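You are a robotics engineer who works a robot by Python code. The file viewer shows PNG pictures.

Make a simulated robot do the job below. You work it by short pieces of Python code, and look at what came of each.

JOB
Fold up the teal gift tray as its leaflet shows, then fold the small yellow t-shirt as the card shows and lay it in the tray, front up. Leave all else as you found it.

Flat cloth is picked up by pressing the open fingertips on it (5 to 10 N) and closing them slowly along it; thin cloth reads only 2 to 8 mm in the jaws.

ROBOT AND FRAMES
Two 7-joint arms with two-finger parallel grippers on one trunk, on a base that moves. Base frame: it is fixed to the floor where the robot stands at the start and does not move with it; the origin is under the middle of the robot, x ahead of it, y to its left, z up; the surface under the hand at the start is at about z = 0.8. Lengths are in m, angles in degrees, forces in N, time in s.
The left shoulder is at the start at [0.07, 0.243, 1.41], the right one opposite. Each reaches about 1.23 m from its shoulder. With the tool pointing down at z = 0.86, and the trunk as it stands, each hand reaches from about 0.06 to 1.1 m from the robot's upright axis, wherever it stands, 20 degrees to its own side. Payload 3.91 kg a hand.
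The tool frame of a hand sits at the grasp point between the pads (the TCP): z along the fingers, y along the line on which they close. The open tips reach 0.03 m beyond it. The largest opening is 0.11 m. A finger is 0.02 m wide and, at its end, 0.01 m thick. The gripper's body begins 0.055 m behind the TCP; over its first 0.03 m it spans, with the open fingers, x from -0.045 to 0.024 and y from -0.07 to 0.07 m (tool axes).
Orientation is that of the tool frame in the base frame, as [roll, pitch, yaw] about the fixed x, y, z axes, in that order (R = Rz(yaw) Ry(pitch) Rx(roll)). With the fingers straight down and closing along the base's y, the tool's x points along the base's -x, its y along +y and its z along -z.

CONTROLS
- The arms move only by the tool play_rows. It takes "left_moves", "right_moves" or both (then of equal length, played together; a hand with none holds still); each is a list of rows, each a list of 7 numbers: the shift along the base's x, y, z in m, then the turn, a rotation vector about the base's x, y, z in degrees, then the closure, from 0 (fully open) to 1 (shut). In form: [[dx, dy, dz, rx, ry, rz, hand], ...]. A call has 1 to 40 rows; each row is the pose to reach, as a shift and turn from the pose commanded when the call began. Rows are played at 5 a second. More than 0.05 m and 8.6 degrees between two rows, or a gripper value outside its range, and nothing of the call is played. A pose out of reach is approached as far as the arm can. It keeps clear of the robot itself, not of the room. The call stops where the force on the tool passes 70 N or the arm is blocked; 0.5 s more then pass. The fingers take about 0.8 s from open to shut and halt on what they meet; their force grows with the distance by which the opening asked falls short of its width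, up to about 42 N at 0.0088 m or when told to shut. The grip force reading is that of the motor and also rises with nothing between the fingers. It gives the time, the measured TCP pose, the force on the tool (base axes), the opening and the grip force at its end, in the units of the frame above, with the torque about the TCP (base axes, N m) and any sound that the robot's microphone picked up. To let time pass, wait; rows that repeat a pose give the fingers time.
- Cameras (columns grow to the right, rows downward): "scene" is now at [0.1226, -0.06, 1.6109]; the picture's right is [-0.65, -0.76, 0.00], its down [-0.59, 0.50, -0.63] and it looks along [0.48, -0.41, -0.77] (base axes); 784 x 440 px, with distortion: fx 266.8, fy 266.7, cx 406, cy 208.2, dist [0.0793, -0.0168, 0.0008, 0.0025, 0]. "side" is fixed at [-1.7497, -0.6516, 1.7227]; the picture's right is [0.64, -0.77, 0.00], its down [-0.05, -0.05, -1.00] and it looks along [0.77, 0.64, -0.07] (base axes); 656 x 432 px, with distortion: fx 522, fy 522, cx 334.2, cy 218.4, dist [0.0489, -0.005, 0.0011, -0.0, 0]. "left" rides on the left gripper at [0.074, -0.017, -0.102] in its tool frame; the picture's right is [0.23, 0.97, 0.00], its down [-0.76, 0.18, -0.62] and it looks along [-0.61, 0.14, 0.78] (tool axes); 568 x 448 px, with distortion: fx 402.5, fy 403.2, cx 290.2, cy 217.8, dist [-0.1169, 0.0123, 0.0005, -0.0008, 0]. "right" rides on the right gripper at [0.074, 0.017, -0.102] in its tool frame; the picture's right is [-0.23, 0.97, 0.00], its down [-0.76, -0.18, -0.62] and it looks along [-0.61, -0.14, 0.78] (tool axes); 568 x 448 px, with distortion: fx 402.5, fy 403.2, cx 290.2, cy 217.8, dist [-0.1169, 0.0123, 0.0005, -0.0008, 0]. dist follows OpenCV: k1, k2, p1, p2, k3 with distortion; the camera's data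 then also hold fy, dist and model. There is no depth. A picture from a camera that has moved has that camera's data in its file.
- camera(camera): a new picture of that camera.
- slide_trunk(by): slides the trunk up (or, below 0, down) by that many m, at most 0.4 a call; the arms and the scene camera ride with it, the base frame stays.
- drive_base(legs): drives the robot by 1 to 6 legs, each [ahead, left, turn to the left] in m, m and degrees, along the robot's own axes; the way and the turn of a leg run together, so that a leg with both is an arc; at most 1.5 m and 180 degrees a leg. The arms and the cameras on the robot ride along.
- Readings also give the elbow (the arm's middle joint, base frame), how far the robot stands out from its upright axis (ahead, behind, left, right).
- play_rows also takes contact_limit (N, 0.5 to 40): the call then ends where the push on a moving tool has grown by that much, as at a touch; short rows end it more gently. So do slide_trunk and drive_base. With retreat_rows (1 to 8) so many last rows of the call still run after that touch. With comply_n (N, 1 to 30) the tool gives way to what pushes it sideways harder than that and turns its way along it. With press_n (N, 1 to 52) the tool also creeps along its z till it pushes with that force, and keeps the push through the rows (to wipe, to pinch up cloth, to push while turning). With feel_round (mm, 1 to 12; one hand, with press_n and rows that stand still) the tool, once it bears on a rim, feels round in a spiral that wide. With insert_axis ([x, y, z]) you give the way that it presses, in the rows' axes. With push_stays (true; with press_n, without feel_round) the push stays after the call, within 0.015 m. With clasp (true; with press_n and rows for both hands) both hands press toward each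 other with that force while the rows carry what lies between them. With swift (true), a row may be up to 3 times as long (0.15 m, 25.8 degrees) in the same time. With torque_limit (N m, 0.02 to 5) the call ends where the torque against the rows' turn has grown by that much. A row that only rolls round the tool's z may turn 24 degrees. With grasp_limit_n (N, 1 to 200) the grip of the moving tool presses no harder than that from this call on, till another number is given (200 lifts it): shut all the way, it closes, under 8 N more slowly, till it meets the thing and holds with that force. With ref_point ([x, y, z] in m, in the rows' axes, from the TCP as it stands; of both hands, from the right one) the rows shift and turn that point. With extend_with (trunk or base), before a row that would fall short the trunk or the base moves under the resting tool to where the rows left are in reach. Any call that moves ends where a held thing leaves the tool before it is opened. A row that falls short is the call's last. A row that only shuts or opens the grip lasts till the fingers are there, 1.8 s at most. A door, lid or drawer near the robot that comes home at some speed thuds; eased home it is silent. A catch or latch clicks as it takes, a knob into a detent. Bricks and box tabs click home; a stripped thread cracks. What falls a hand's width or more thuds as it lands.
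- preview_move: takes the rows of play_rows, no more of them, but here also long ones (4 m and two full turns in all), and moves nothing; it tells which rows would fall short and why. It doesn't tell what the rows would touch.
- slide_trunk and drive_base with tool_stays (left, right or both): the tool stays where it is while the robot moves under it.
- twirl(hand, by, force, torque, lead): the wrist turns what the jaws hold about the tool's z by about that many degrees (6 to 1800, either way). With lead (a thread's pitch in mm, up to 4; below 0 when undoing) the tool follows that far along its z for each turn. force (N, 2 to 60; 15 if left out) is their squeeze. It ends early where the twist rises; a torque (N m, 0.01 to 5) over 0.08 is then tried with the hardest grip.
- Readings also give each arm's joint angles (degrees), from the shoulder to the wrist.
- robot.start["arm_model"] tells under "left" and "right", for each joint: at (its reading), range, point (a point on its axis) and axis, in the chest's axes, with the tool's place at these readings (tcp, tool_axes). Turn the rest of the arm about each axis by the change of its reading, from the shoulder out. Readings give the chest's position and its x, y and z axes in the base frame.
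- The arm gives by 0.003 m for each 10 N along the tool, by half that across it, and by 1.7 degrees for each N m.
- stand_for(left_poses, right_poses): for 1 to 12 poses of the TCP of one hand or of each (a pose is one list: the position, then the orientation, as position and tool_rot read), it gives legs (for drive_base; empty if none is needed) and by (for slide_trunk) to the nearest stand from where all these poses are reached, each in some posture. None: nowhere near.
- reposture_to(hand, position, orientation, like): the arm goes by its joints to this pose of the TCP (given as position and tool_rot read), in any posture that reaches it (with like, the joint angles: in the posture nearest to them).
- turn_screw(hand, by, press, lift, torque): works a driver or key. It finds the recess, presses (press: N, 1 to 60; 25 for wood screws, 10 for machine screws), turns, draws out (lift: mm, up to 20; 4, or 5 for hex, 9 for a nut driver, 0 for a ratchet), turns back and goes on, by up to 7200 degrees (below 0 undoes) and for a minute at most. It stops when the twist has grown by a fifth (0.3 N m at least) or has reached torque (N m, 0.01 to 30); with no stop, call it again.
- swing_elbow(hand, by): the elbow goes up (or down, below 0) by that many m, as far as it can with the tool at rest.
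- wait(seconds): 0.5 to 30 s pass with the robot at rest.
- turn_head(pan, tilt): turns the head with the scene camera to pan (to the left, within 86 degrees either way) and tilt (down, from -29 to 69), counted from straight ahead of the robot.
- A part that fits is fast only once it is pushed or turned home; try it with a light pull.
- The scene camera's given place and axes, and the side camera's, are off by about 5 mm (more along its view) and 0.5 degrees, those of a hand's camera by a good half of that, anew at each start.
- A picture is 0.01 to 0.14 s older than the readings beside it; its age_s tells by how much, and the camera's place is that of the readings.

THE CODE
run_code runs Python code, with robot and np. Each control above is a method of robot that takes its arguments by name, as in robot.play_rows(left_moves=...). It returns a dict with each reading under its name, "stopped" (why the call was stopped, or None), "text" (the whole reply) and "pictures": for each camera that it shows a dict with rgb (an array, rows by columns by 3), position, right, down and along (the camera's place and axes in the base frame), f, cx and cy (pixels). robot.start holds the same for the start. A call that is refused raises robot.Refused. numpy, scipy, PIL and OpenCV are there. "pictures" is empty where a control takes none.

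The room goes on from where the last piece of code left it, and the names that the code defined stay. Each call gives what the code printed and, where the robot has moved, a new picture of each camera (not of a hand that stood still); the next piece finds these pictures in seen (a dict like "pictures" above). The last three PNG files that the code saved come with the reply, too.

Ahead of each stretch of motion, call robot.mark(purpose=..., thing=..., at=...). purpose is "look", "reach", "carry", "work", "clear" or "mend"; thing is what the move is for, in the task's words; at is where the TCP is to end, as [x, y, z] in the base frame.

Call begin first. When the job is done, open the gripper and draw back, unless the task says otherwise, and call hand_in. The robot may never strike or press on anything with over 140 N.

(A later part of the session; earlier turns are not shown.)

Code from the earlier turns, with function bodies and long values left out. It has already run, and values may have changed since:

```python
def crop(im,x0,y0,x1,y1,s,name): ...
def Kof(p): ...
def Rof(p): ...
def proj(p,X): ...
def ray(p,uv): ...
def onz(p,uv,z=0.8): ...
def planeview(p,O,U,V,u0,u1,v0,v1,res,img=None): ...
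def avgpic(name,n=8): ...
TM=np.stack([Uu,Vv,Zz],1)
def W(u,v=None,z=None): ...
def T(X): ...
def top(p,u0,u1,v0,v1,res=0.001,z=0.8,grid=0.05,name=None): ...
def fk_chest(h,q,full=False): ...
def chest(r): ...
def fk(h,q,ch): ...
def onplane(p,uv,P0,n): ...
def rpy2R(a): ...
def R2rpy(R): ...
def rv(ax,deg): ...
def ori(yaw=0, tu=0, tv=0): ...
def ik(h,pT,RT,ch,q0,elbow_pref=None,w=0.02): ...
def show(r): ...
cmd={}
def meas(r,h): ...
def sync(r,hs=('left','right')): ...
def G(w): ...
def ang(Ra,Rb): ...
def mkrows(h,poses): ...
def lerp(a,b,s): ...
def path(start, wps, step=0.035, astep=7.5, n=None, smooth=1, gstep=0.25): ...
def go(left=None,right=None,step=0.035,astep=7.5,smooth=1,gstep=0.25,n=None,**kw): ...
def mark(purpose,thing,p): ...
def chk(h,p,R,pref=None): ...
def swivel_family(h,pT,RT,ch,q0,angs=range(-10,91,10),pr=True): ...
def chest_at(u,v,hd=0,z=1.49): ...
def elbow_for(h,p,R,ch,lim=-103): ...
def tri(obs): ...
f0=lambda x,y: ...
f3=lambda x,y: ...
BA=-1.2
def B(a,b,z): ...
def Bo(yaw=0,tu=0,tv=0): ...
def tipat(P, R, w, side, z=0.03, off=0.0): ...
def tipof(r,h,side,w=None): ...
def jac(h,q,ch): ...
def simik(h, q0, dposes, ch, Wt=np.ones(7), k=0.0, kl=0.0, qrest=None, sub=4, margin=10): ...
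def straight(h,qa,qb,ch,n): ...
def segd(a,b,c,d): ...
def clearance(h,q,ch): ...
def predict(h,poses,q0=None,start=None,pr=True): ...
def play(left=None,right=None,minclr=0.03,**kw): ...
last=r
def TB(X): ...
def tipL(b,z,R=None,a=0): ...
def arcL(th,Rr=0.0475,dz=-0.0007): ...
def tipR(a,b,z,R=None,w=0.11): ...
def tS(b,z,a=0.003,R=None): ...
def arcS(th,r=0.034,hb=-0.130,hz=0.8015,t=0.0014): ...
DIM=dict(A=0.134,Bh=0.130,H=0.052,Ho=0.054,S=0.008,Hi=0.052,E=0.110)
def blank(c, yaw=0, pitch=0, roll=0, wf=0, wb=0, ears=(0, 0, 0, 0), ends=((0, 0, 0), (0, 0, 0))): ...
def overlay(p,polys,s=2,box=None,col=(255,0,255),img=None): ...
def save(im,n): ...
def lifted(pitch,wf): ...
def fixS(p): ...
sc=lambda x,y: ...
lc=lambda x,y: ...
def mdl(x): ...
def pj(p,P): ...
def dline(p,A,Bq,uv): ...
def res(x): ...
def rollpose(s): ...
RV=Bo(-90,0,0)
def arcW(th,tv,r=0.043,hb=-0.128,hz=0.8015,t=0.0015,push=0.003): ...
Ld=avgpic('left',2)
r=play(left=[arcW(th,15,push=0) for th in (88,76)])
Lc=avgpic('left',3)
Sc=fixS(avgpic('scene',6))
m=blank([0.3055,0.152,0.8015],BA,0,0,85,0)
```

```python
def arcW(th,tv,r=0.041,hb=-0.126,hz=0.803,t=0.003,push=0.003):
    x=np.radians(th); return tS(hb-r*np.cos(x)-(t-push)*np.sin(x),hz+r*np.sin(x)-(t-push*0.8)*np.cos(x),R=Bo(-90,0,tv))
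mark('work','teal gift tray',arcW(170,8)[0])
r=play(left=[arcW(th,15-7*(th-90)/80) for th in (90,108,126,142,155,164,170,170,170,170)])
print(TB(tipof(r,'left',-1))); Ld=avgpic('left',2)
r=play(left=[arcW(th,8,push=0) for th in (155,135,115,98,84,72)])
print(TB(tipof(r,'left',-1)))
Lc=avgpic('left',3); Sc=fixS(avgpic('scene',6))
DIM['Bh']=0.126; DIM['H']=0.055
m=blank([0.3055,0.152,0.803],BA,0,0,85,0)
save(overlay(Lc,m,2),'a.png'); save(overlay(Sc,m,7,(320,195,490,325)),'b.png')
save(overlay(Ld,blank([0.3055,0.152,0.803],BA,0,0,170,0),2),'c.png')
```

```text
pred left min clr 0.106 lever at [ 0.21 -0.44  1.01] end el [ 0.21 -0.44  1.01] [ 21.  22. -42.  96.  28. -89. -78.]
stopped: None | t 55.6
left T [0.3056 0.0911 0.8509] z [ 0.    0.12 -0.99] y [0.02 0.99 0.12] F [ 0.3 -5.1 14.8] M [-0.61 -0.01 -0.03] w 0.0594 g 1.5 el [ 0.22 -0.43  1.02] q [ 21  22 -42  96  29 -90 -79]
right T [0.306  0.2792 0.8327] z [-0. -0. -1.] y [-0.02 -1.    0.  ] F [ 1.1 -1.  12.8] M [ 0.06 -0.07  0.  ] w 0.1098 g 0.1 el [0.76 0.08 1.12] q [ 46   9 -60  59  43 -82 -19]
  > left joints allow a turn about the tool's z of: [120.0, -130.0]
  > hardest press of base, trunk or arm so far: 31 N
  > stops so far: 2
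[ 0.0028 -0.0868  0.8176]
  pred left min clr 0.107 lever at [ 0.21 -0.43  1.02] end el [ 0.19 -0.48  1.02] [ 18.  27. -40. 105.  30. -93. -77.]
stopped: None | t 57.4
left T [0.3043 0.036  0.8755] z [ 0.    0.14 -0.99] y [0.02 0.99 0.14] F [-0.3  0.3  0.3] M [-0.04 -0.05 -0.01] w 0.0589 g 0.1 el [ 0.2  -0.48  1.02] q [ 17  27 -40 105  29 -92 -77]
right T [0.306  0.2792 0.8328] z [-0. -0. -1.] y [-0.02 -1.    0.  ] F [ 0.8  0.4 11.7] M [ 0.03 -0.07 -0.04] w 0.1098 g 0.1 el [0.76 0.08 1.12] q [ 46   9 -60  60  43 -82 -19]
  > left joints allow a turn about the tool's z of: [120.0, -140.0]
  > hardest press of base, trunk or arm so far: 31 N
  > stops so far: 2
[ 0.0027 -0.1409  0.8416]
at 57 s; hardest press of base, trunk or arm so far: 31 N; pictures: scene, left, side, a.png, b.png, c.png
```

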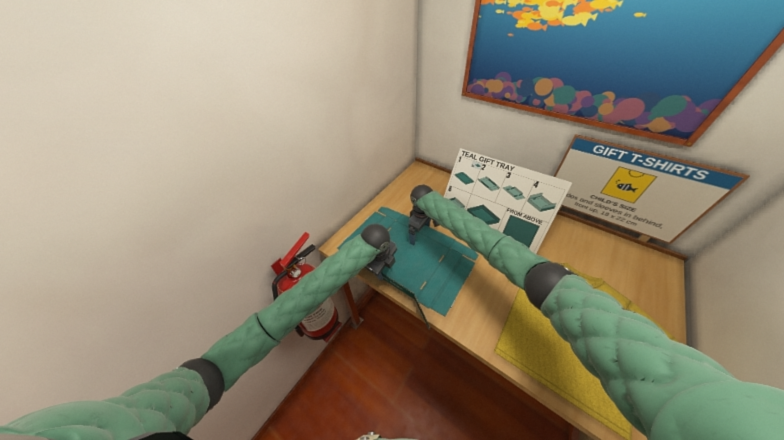

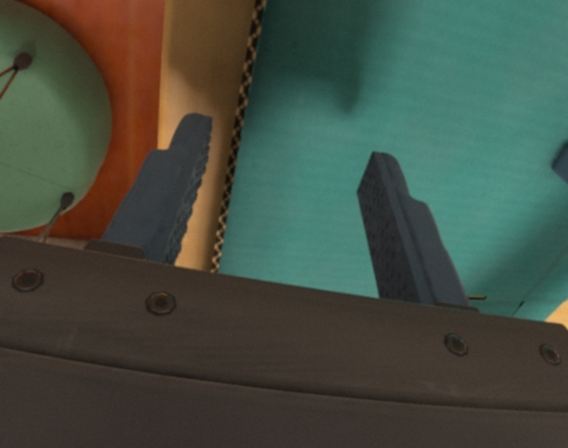

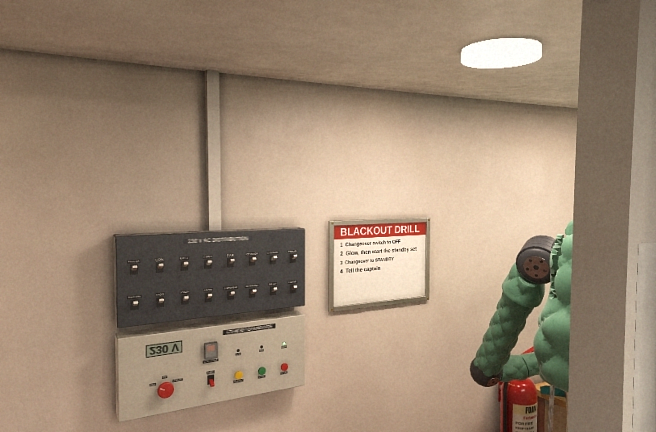

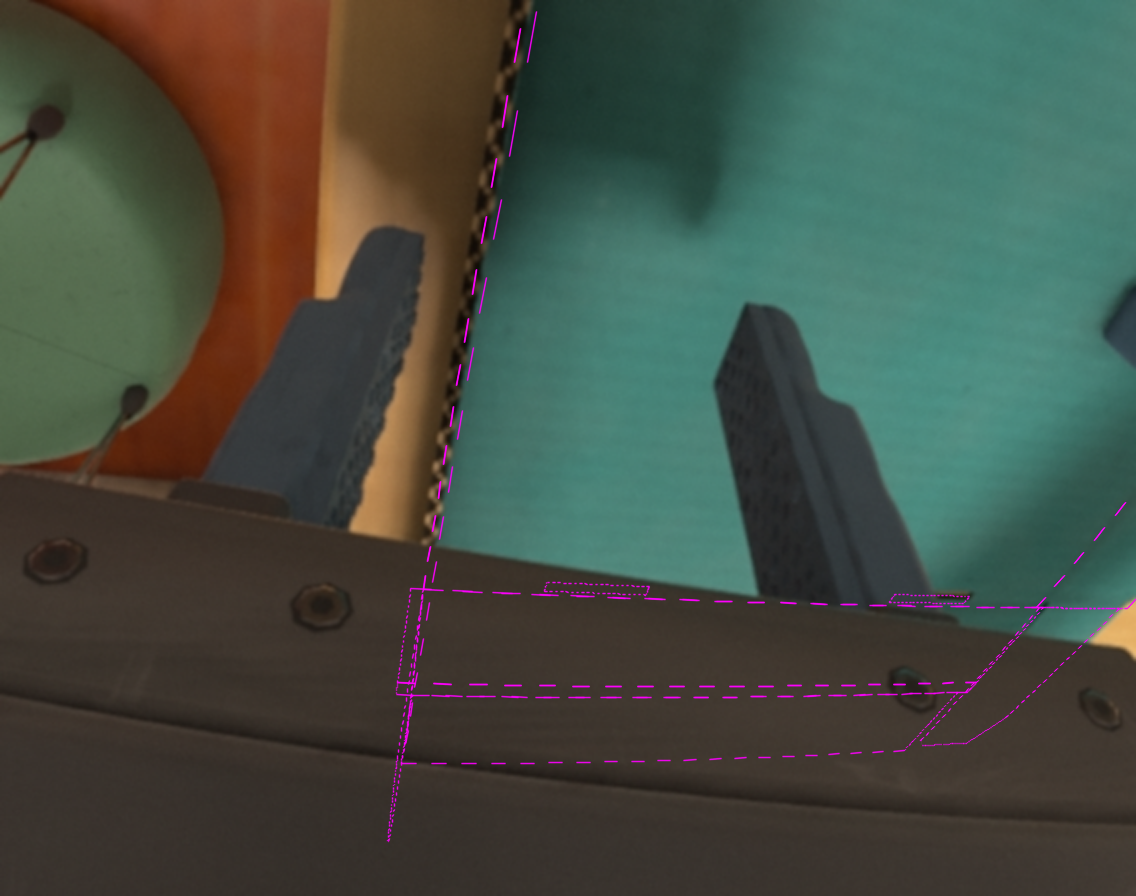

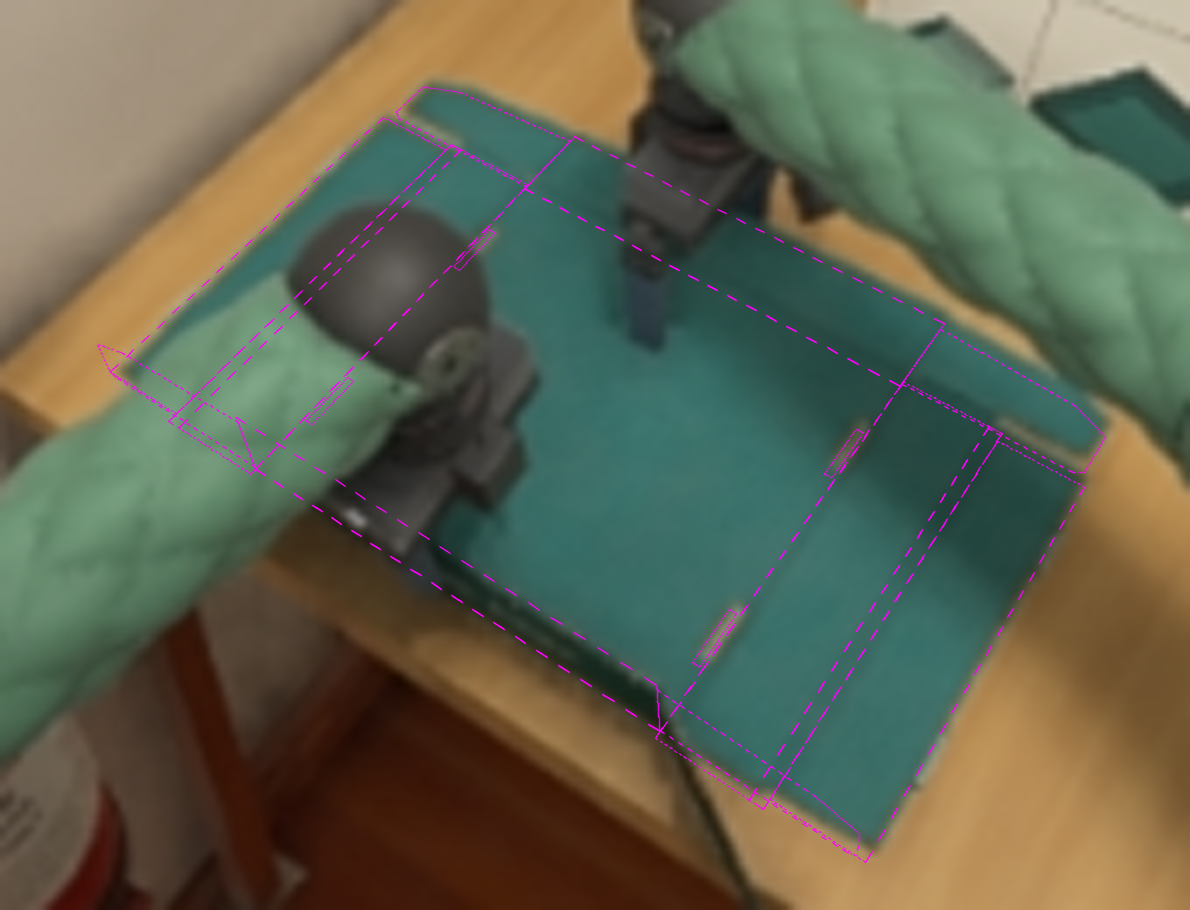

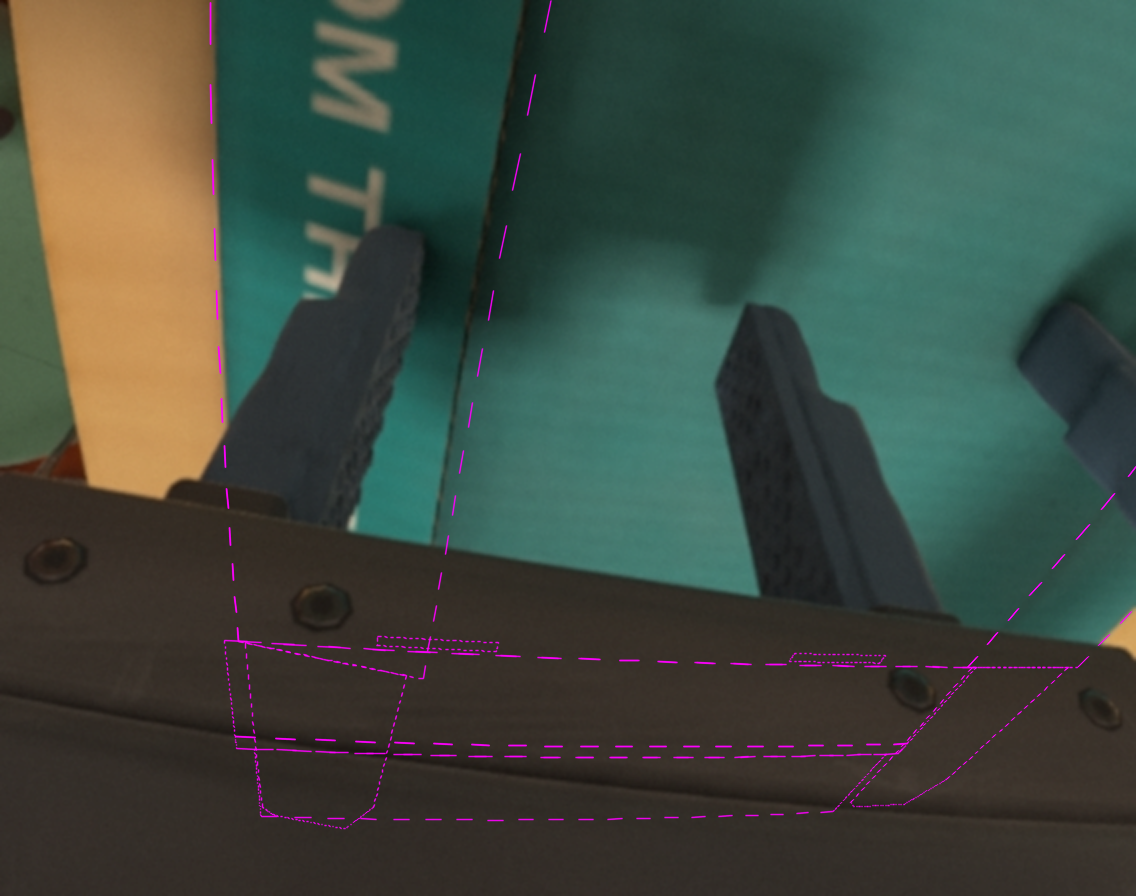

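```python
m=blank([0.3055,0.152,0.803],BA,0,0,85,0,ears=(-40,-40,0,0))
a=overlay(Sc,{},8,(310,205,480,345)); save(a,'a.png')
save(overlay(Sc,{k:v for k,v in m.items() if 'F' in k},8,(310,205,480,345)),'b.png')
sd=avgpic('side',4); crop(sd['rgb'],480,340,600,432,8,'c.png')
```

```text
at 57 s; hardest press of base, trunk or arm so far: 31 N; pictures: a.png, b.png, c.png
```

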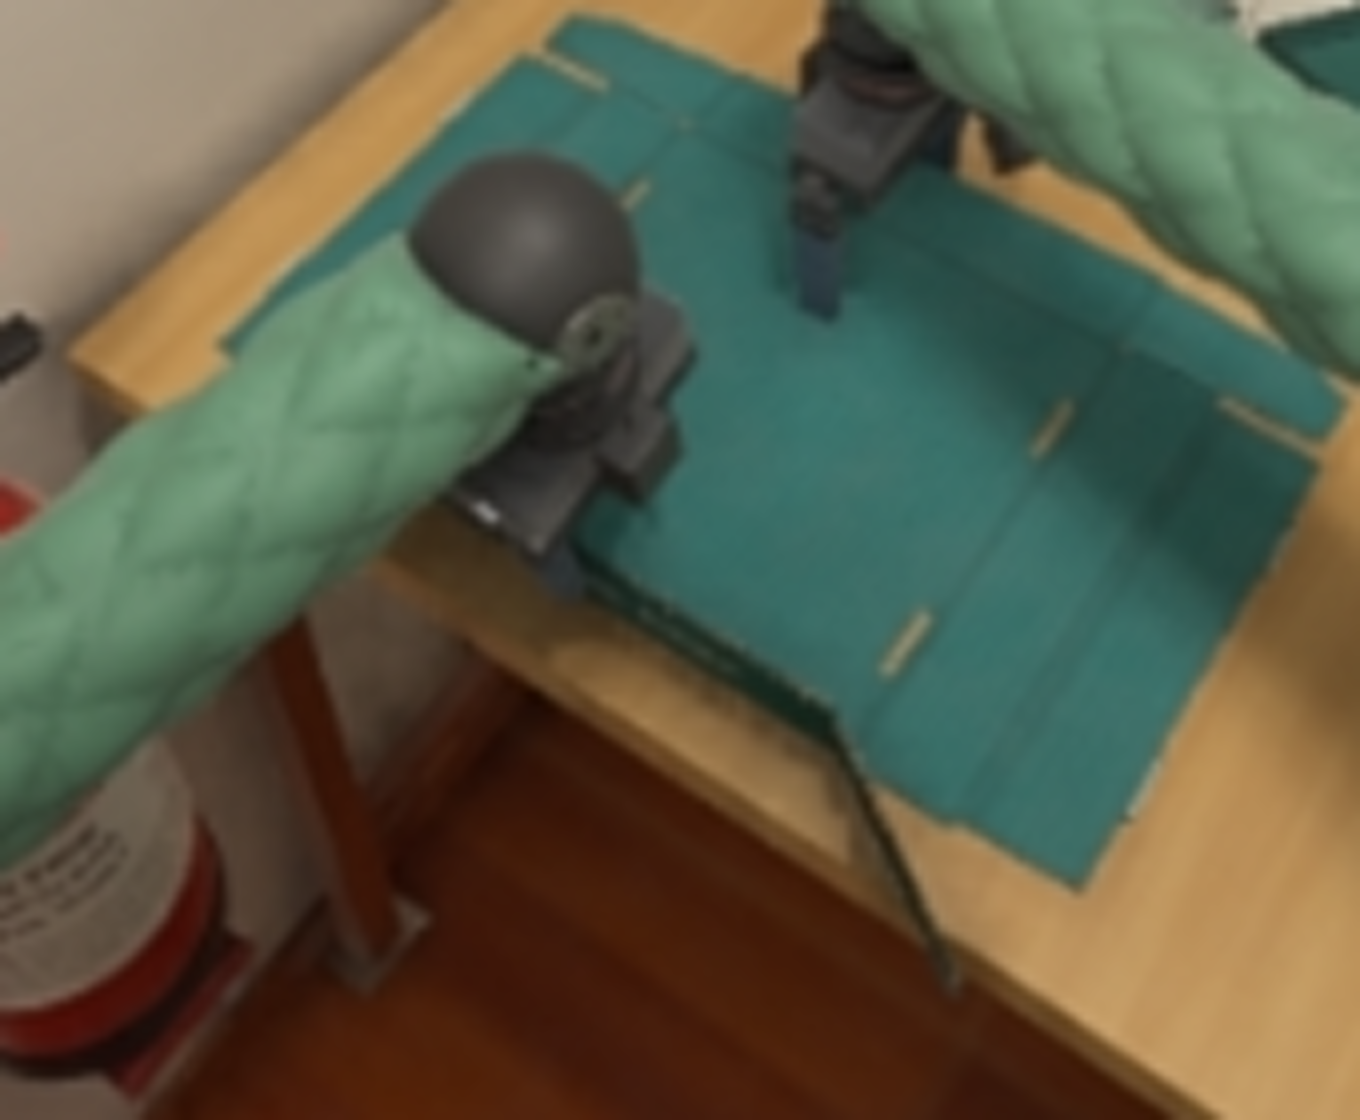

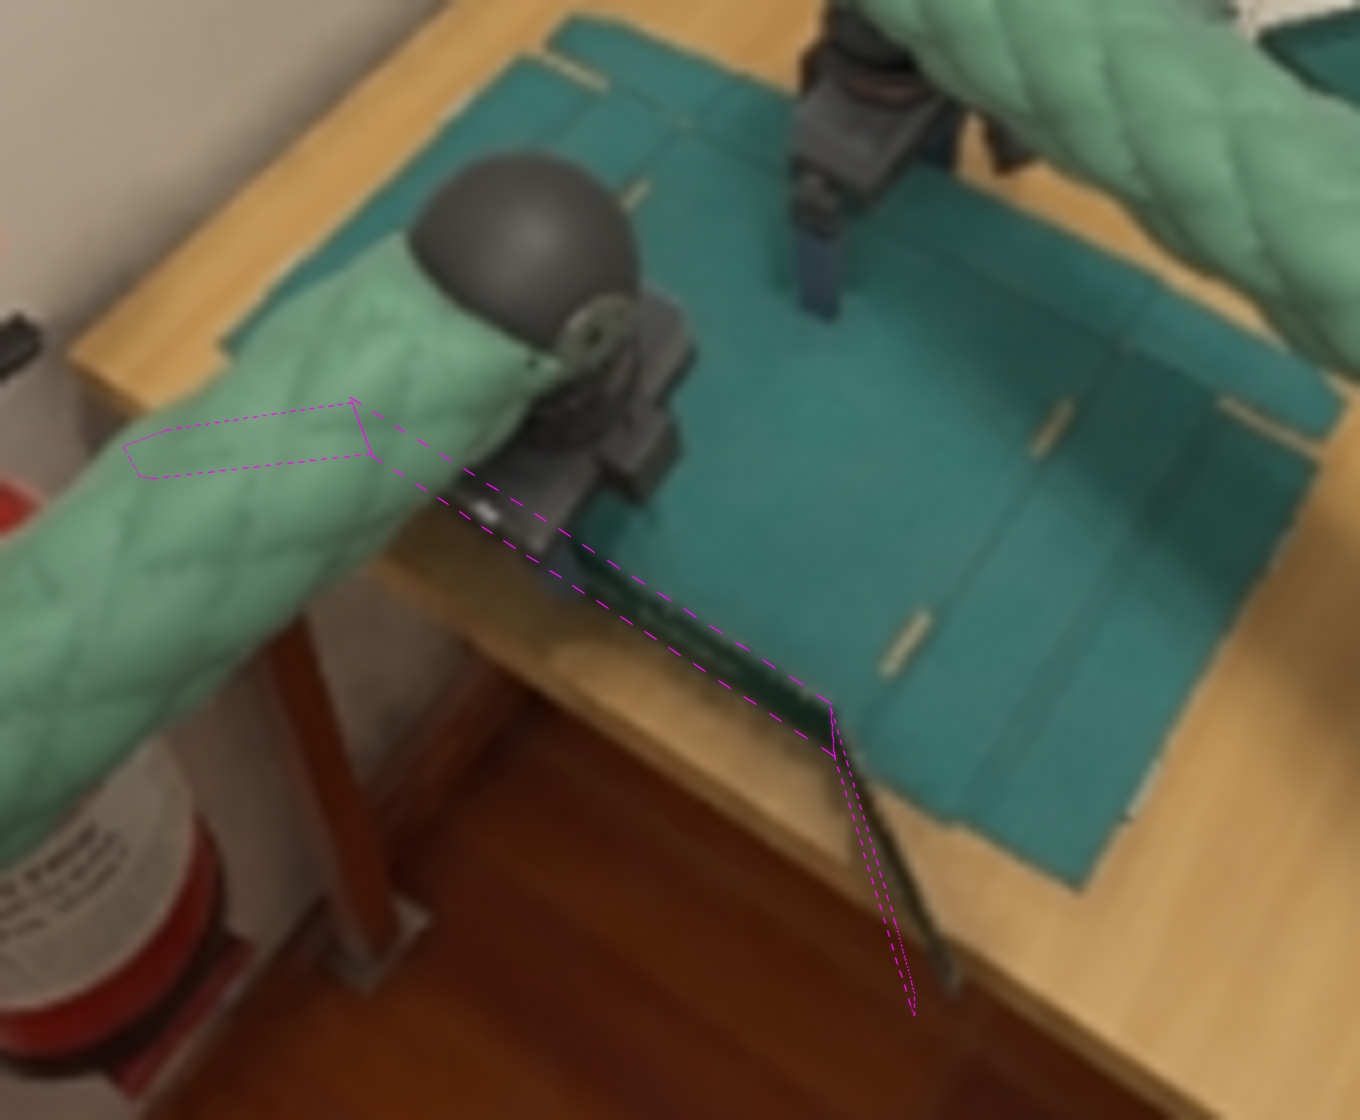

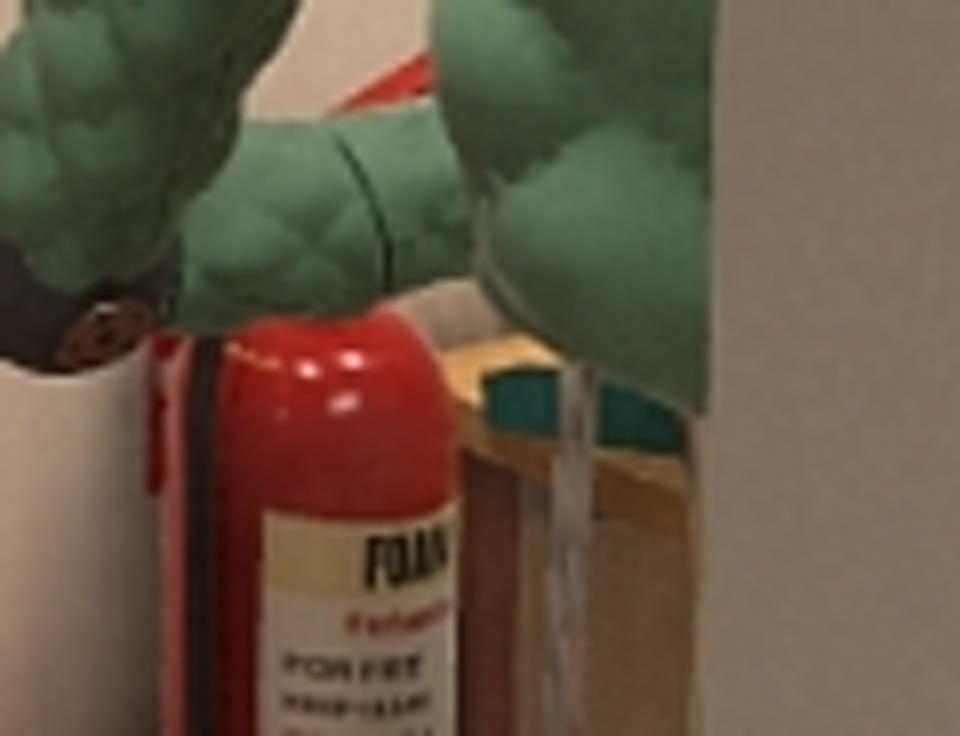

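```python
BC=np.array([0.3055,0.152,0]); DIM['Bh']=0.127; DIM['H']=0.054
def tL(a,b,z,R,w): return tipat(B(a,b,z),R,w,-1)
def tR(a,b,z,R,w): return tipat(B(a,b,z),R,w,-1)
print(TB(tipof(last,'right',-1)))
holdL=tL(0,-0.131,0.7958,Bo(-90,0,0.2),0.11)
RRl=Bo(90,0,-4)
mark('work','teal gift tray',holdL[0])
Lp=path(cmd['left'],[tL(0,-0.138,0.815,Bo(-90,0,1),0.11),tL(0,-0.131,0.803,Bo(-90,0,0.5),0.11)],step=0.015,smooth=0.3)+[tL(0,-0.131,0.799,Bo(-90,0,0.2),0.11),holdL,holdL]
Rp=path(cmd['right'],[tR(0,0.186,0.804,Bo(90,0,-2),0.11),tR(0,0.187,0.803,RRl,0.06)],n=len(Lp)-3,smooth=0)+[tR(0,0.186,0.801,RRl,0.06),tR(0,0.184,0.7997,RRl,0.06),tR(0,0.181,0.7997,RRl,0.06)]
r=play(left=Lp,right=Rp)
print(TB(tipof(r,'left',-1)),TB(tipof(r,'right',-1)))
r=play(right=[tR(0,b,0.7995,RRl,0.06) for b in (0.177,0.173,0.169,0.167,0.167)])
print(TB(tipof(r,'left',-1)),TB(tipof(r,'right',-1)))
Rc=avgpic('right',3); crop(Rc['rgb'],80,110,240,250,6,'a.png')
```

```text
[-0.0022  0.182   0.8027]
  pred left min clr 0.102 lever at [ 0.21 -0.43  1.01] end el [ 0.21 -0.43  1.01] [ 22.  22. -43.  93.  30. -94. -79.]
  pred right min clr 0.255 table at [0.76 0.08 1.12] end el [0.74 0.08 1.13] [ 48.   8. -59.  54.  47. -83. -24.]
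stopped: None | t 59.3
left T [0.3041 0.076  0.831 ] z [-0.    0.02 -1.  ] y [0.02 1.   0.02] F [-0.9 -5.6 12.8] M [ 0.52 -0.09  0.  ] w 0.1093 g 0.1 el [ 0.22 -0.43  1.02] q [ 22  22 -43  94  30 -94 -78]
right T [0.3086 0.3059 0.8348] z [-0.   -0.06 -1.  ] y [-0.02 -1.    0.06] F [-0.1  3.6  5.1] M [ 0.31 -0.07  0.03] w 0.0606 g 1.5 el [0.75 0.08 1.13] q [ 48   8 -59  54  46 -82 -24]
  > left joints allow a turn about the tool's z of: [110.0, -140.0]
  > right joints allow a turn about the tool's z of: [220.0, -150.0]
  > hardest press of base, trunk or arm so far: 31 N
  > stops so far: 2
[ 0.     -0.1302  0.8001] [-0.0003  0.1825  0.8032]
  pred right min clr 0.257 table at [0.75 0.08 1.13] end el [0.75 0.08 1.13] [ 47.   9. -59.  56.  46. -83. -22.]
stopped: None | t 60.5
left T [0.304  0.0762 0.8309] z [-0.    0.02 -1.  ] y [0.02 1.   0.02] F [-0.8 -5.5 12.9] M [ 0.5  -0.08  0.  ] w 0.1093 g 0.0 el [ 0.22 -0.43  1.02] q [ 22  22 -43  94  30 -94 -79]
right T [0.3084 0.2926 0.8347] z [-0.   -0.05 -1.  ] y [-0.02 -1.    0.05] F [0.6 4.8 5.1] M [ 0.35 -0.06 -0.01] w 0.0608 g 2.9 el [0.76 0.08 1.12] q [ 47   9 -59  56  46 -83 -22]
  > right joints allow a turn about the tool's z of: [220.0, -150.0]
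  > hardest press of base, trunk or arm so far: 31 N
  > stops so far: 2
[-0.     -0.1299  0.7999] [-0.0002  0.1694  0.8032]
at 61 s; hardest press of base, trunk or arm so far: 31 N; pictures: scene, right, left, side, a.png
```

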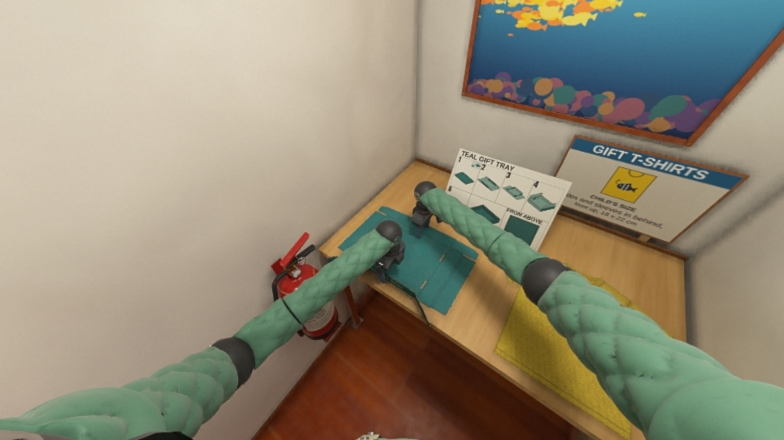

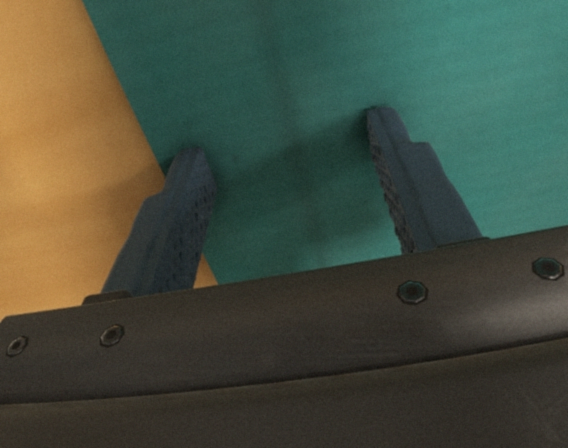

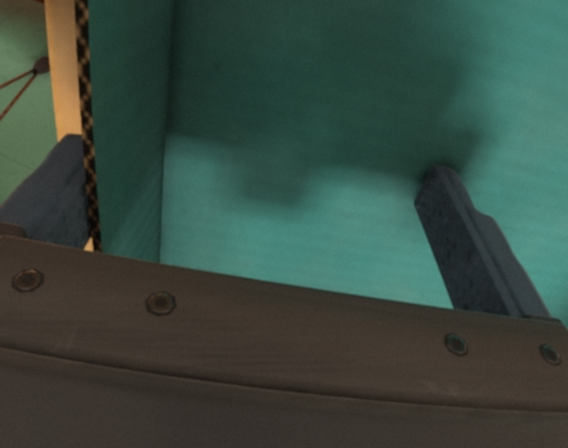

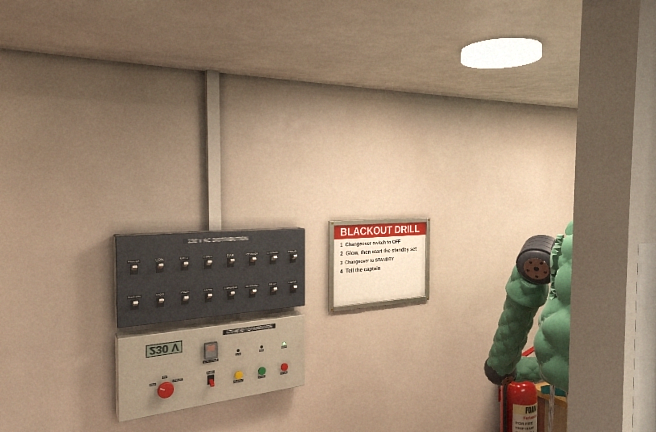

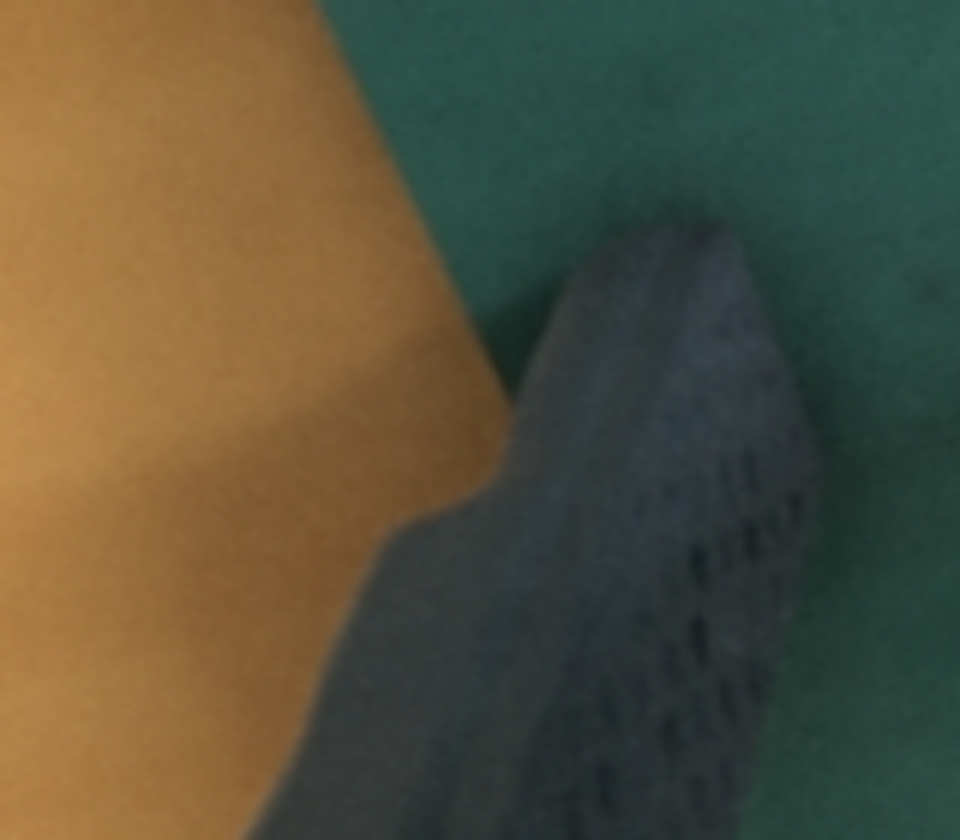

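```python
Lc=avgpic('left',3); Sc=fixS(avgpic('scene',6))
top(Rc,0.22,0.38,0.22,0.38,0.0002,grid=0.01,z=0.803,name='a.png')
m=blank([0.3055,0.152,0.803],BA,0,0,88,0,ears=(-33,-33,0,0))
save(overlay(Lc,m,2),'b.png'); save(overlay(Sc,m,7,(320,195,490,335)),'c.png')
```

```text
at 61 s; hardest press of base, trunk or arm so far: 31 N; pictures: a.png, b.png, c.png
```

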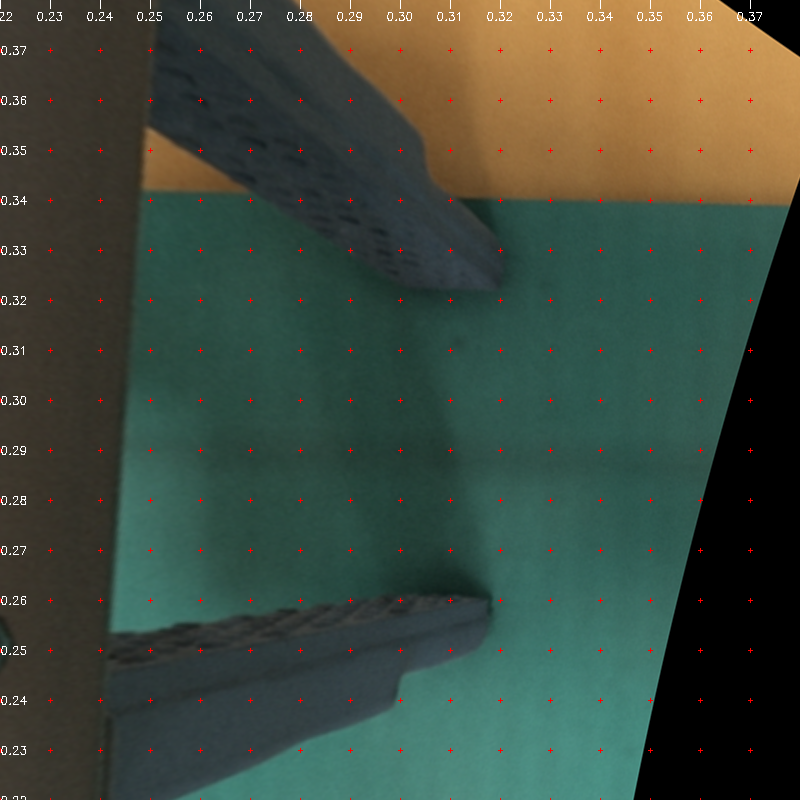

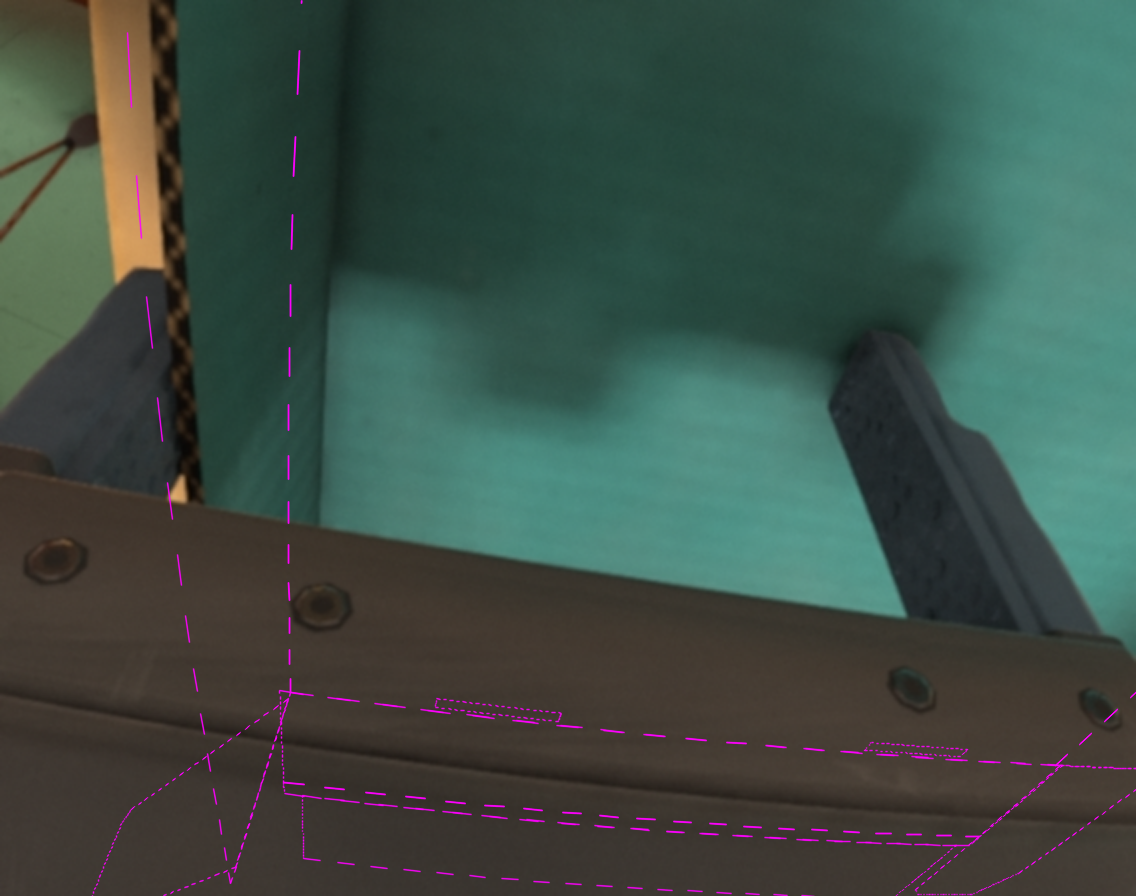

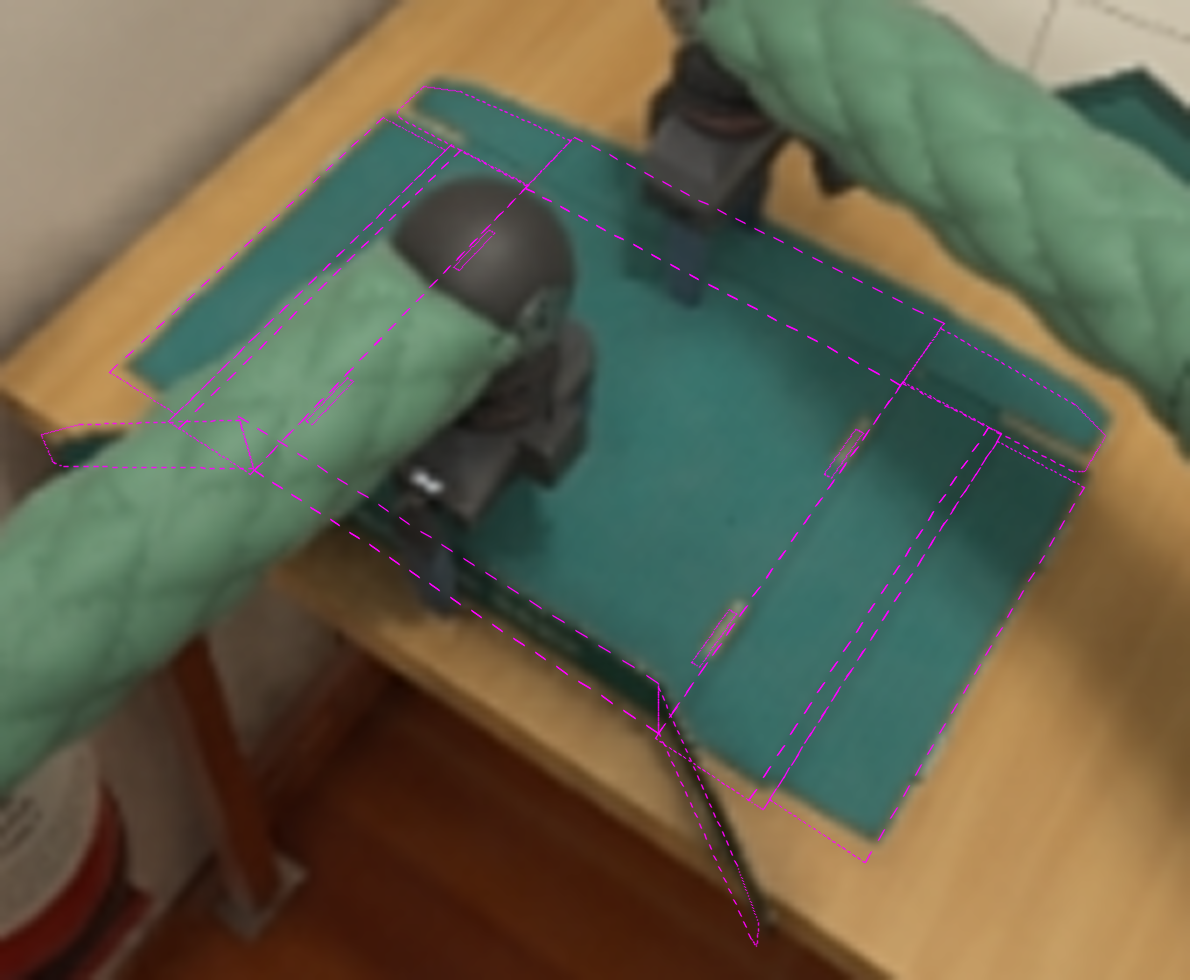

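```python
mark('mend','teal gift tray',tR(0,0.17,0.7995,RRl,0.06)[0])
r=play(right=[tR(0,0.171,0.806,RRl,0.06),tR(0,0.184,0.808,RRl,0.06),tR(0,0.195,0.806,RRl,0.06),tR(0,0.196,0.801,RRl,0.06),tR(0,0.194,0.7995,RRl,0.06),tR(0,0.190,0.7993,RRl,0.06),tR(0,0.186,0.7993,RRl,0.06),tR(0,0.182,0.7993,RRl,0.06),tR(0,0.179,0.7993,RRl,0.06)])
print(TB(tipof(r,'left',-1)),TB(tipof(r,'right',-1)))
Rc=avgpic('right',3); top(Rc,0.22,0.38,0.22,0.38,0.0002,grid=0.01,z=0.803,name='a.png')
```

```text
pred right min clr 0.260 table at [0.75 0.08 1.13] end el [0.74 0.08 1.13] [ 48.   8. -59.  54.  46. -82. -23.]
stopped: None | t 62.8
left T [0.3044 0.0762 0.8309] z [-0.    0.02 -1.  ] y [0.02 1.   0.02] F [ 0.3 -5.8 12.8] M [ 0.53 -0.06 -0.03] w 0.1096 g 0.1 el [ 0.22 -0.43  1.02] q [ 22  22 -43  94  30 -93 -79]
right T [0.3093 0.306  0.8322] z [-0.   -0.05 -1.  ] y [-0.02 -1.    0.05] F [-0.2  9.9  0.9] M [0.35 0.   0.01] w 0.0614 g 4.6 el [0.75 0.09 1.13] q [ 48   8 -59  54  47 -82 -23]
  > right joints allow a turn about the tool's z of: [220.0, -150.0]
  > hardest press of base, trunk or arm so far: 31 N
  > stops so far: 2
[ 0.0003 -0.1299  0.7998] [0.0004 0.1832 0.8006]
at 63 s; hardest press of base, trunk or arm so far: 31 N; pictures: scene, right, side, a.png
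```

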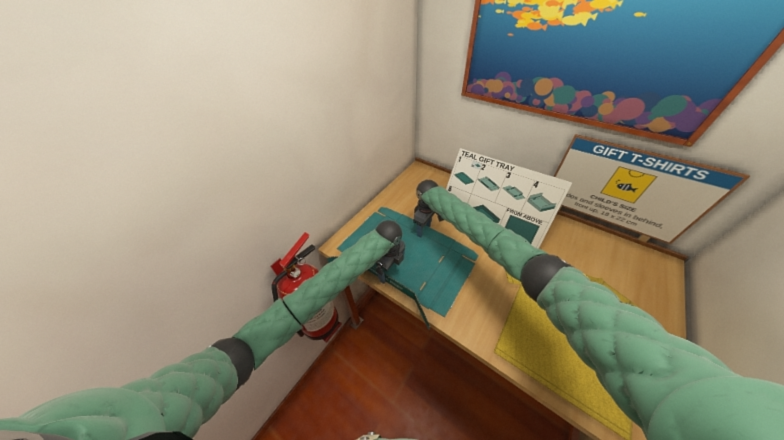

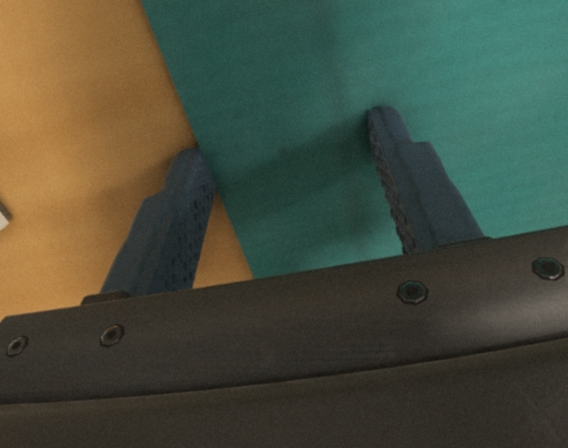

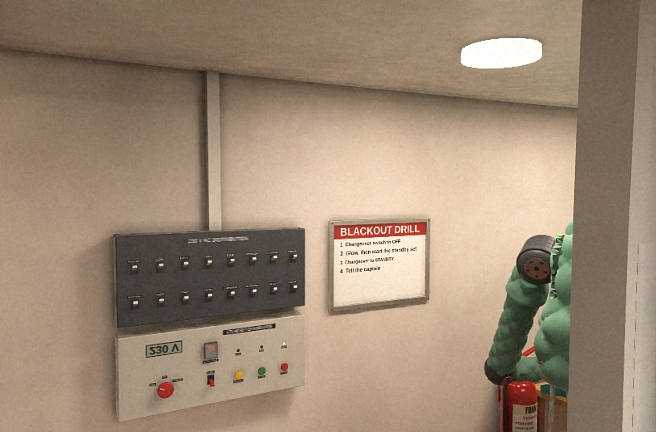

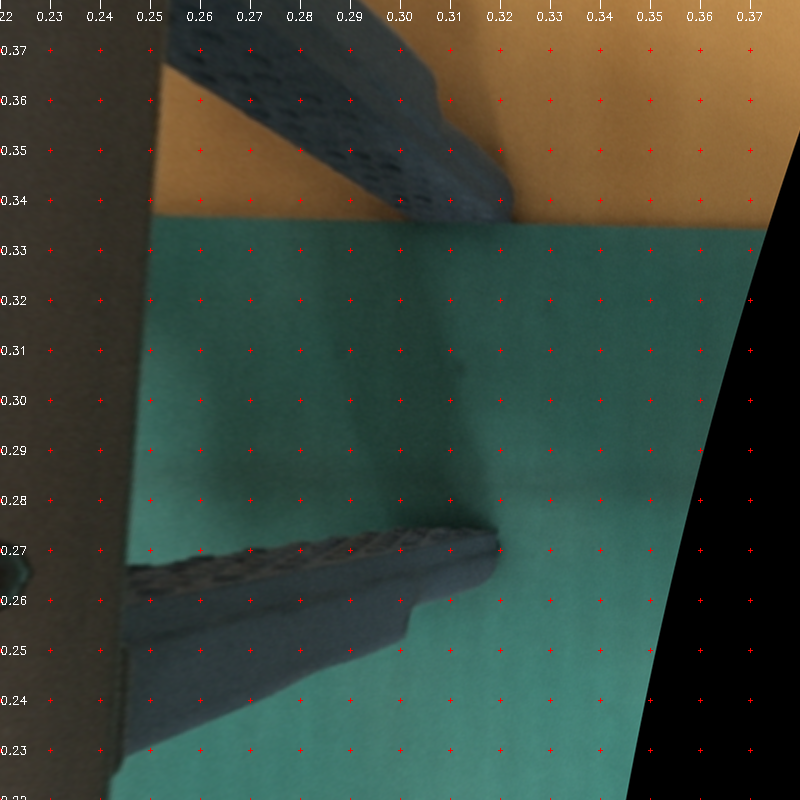

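```python
mark('work','teal gift tray',tR(0,0.125,0.845,RRl,0.06)[0])
r=play(right=[tR(0,0.175,0.7989,RRl,0.06),tR(0,0.171,0.7987,RRl,0.06)])
be=TB(tipof(r,'right',-1)); print(be)
hbB=be[1]-0.054; dl=be[1]-0.171; print(hbB,dl)
def arcB(th,d=None,R=None,w=0.06):
    x=np.radians(th); rr=0.054-(dl if d is None else d); t=0.0035
    return tR(0,hbB+rr*np.cos(x)+t*np.sin(x)*0.6,0.8025+rr*np.sin(x)-t*np.cos(x),RRl if R is None else R,w)
F=np.array(r['right_wrist_force'])@TM
if F[1]>12:
    r=play(right=[arcB(t) for t in (4,10,17,24)]); print(TB(tipof(r,'right',-1)))
Rc=avgpic('right',2); crop(Rc['rgb'],80,110,240,250,6,'a.png')
```

```text
pred right min clr 0.260 table at [0.75 0.08 1.13] end el [0.75 0.08 1.13] [ 47.   9. -60.  55.  46. -82. -22.]
stopped: None | t 63.6
left T [0.3044 0.0736 0.8311] z [-0.    0.02 -1.  ] y [0.02 1.   0.02] F [ -0.3 -15.2  15.5] M [ 0.4  -0.08 -0.11] w 0.1101 g 0.0 el [ 0.22 -0.43  1.02] q [ 21  22 -43  94  30 -94 -79]
right T [0.31   0.3011 0.833 ] z [-0.   -0.04 -1.  ] y [-0.02 -1.    0.04] F [-1.2 21.8 -0.3] M [0.61 0.03 0.02] w 0.0627 g 10.9 el [0.76 0.08 1.13] q [ 47   9 -60  56  46 -82 -22]
  > right joints allow a turn about the tool's z of: [220.0, -150.0]
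  > hardest press of base, trunk or arm so far: 31 N
  > stops so far: 2
[0.0014 0.1791 0.8017]
0.12514953326635841 0.008149533266358394
  pred right min clr 0.261 table at [0.75 0.08 1.13] end el [0.76 0.09 1.13] [ 47.  10. -59.  59.  46. -84. -21.]
stopped: None | t 64.7
left T [0.3044 0.0736 0.831 ] z [-0.    0.02 -1.  ] y [0.02 1.   0.02] F [ -0.4 -16.   15.5] M [ 0.51 -0.07 -0.08] w 0.1099 g 0.1 el [ 0.22 -0.43  1.02] q [ 22  22 -43  94  30 -94 -79]
right T [0.31   0.2974 0.8519] z [-0.   -0.04 -1.  ] y [-0.02 -1.    0.04] F [-0.3 19.2  0. ] M [ 0.62 -0.04  0.01] w 0.0626 g 9.6 el [0.76 0.09 1.13] q [ 47  10 -59  59  46 -84 -21]
  > right joints allow a turn about the tool's z of: [220.0, -150.0]
  > hardest press of base, trunk or arm so far: 31 N
  > stops so far: 2
[0.0014 0.1755 0.8206]
at 65 s; hardest press of base, trunk or arm so far: 31 N; pictures: scene, right, side, a.png
```

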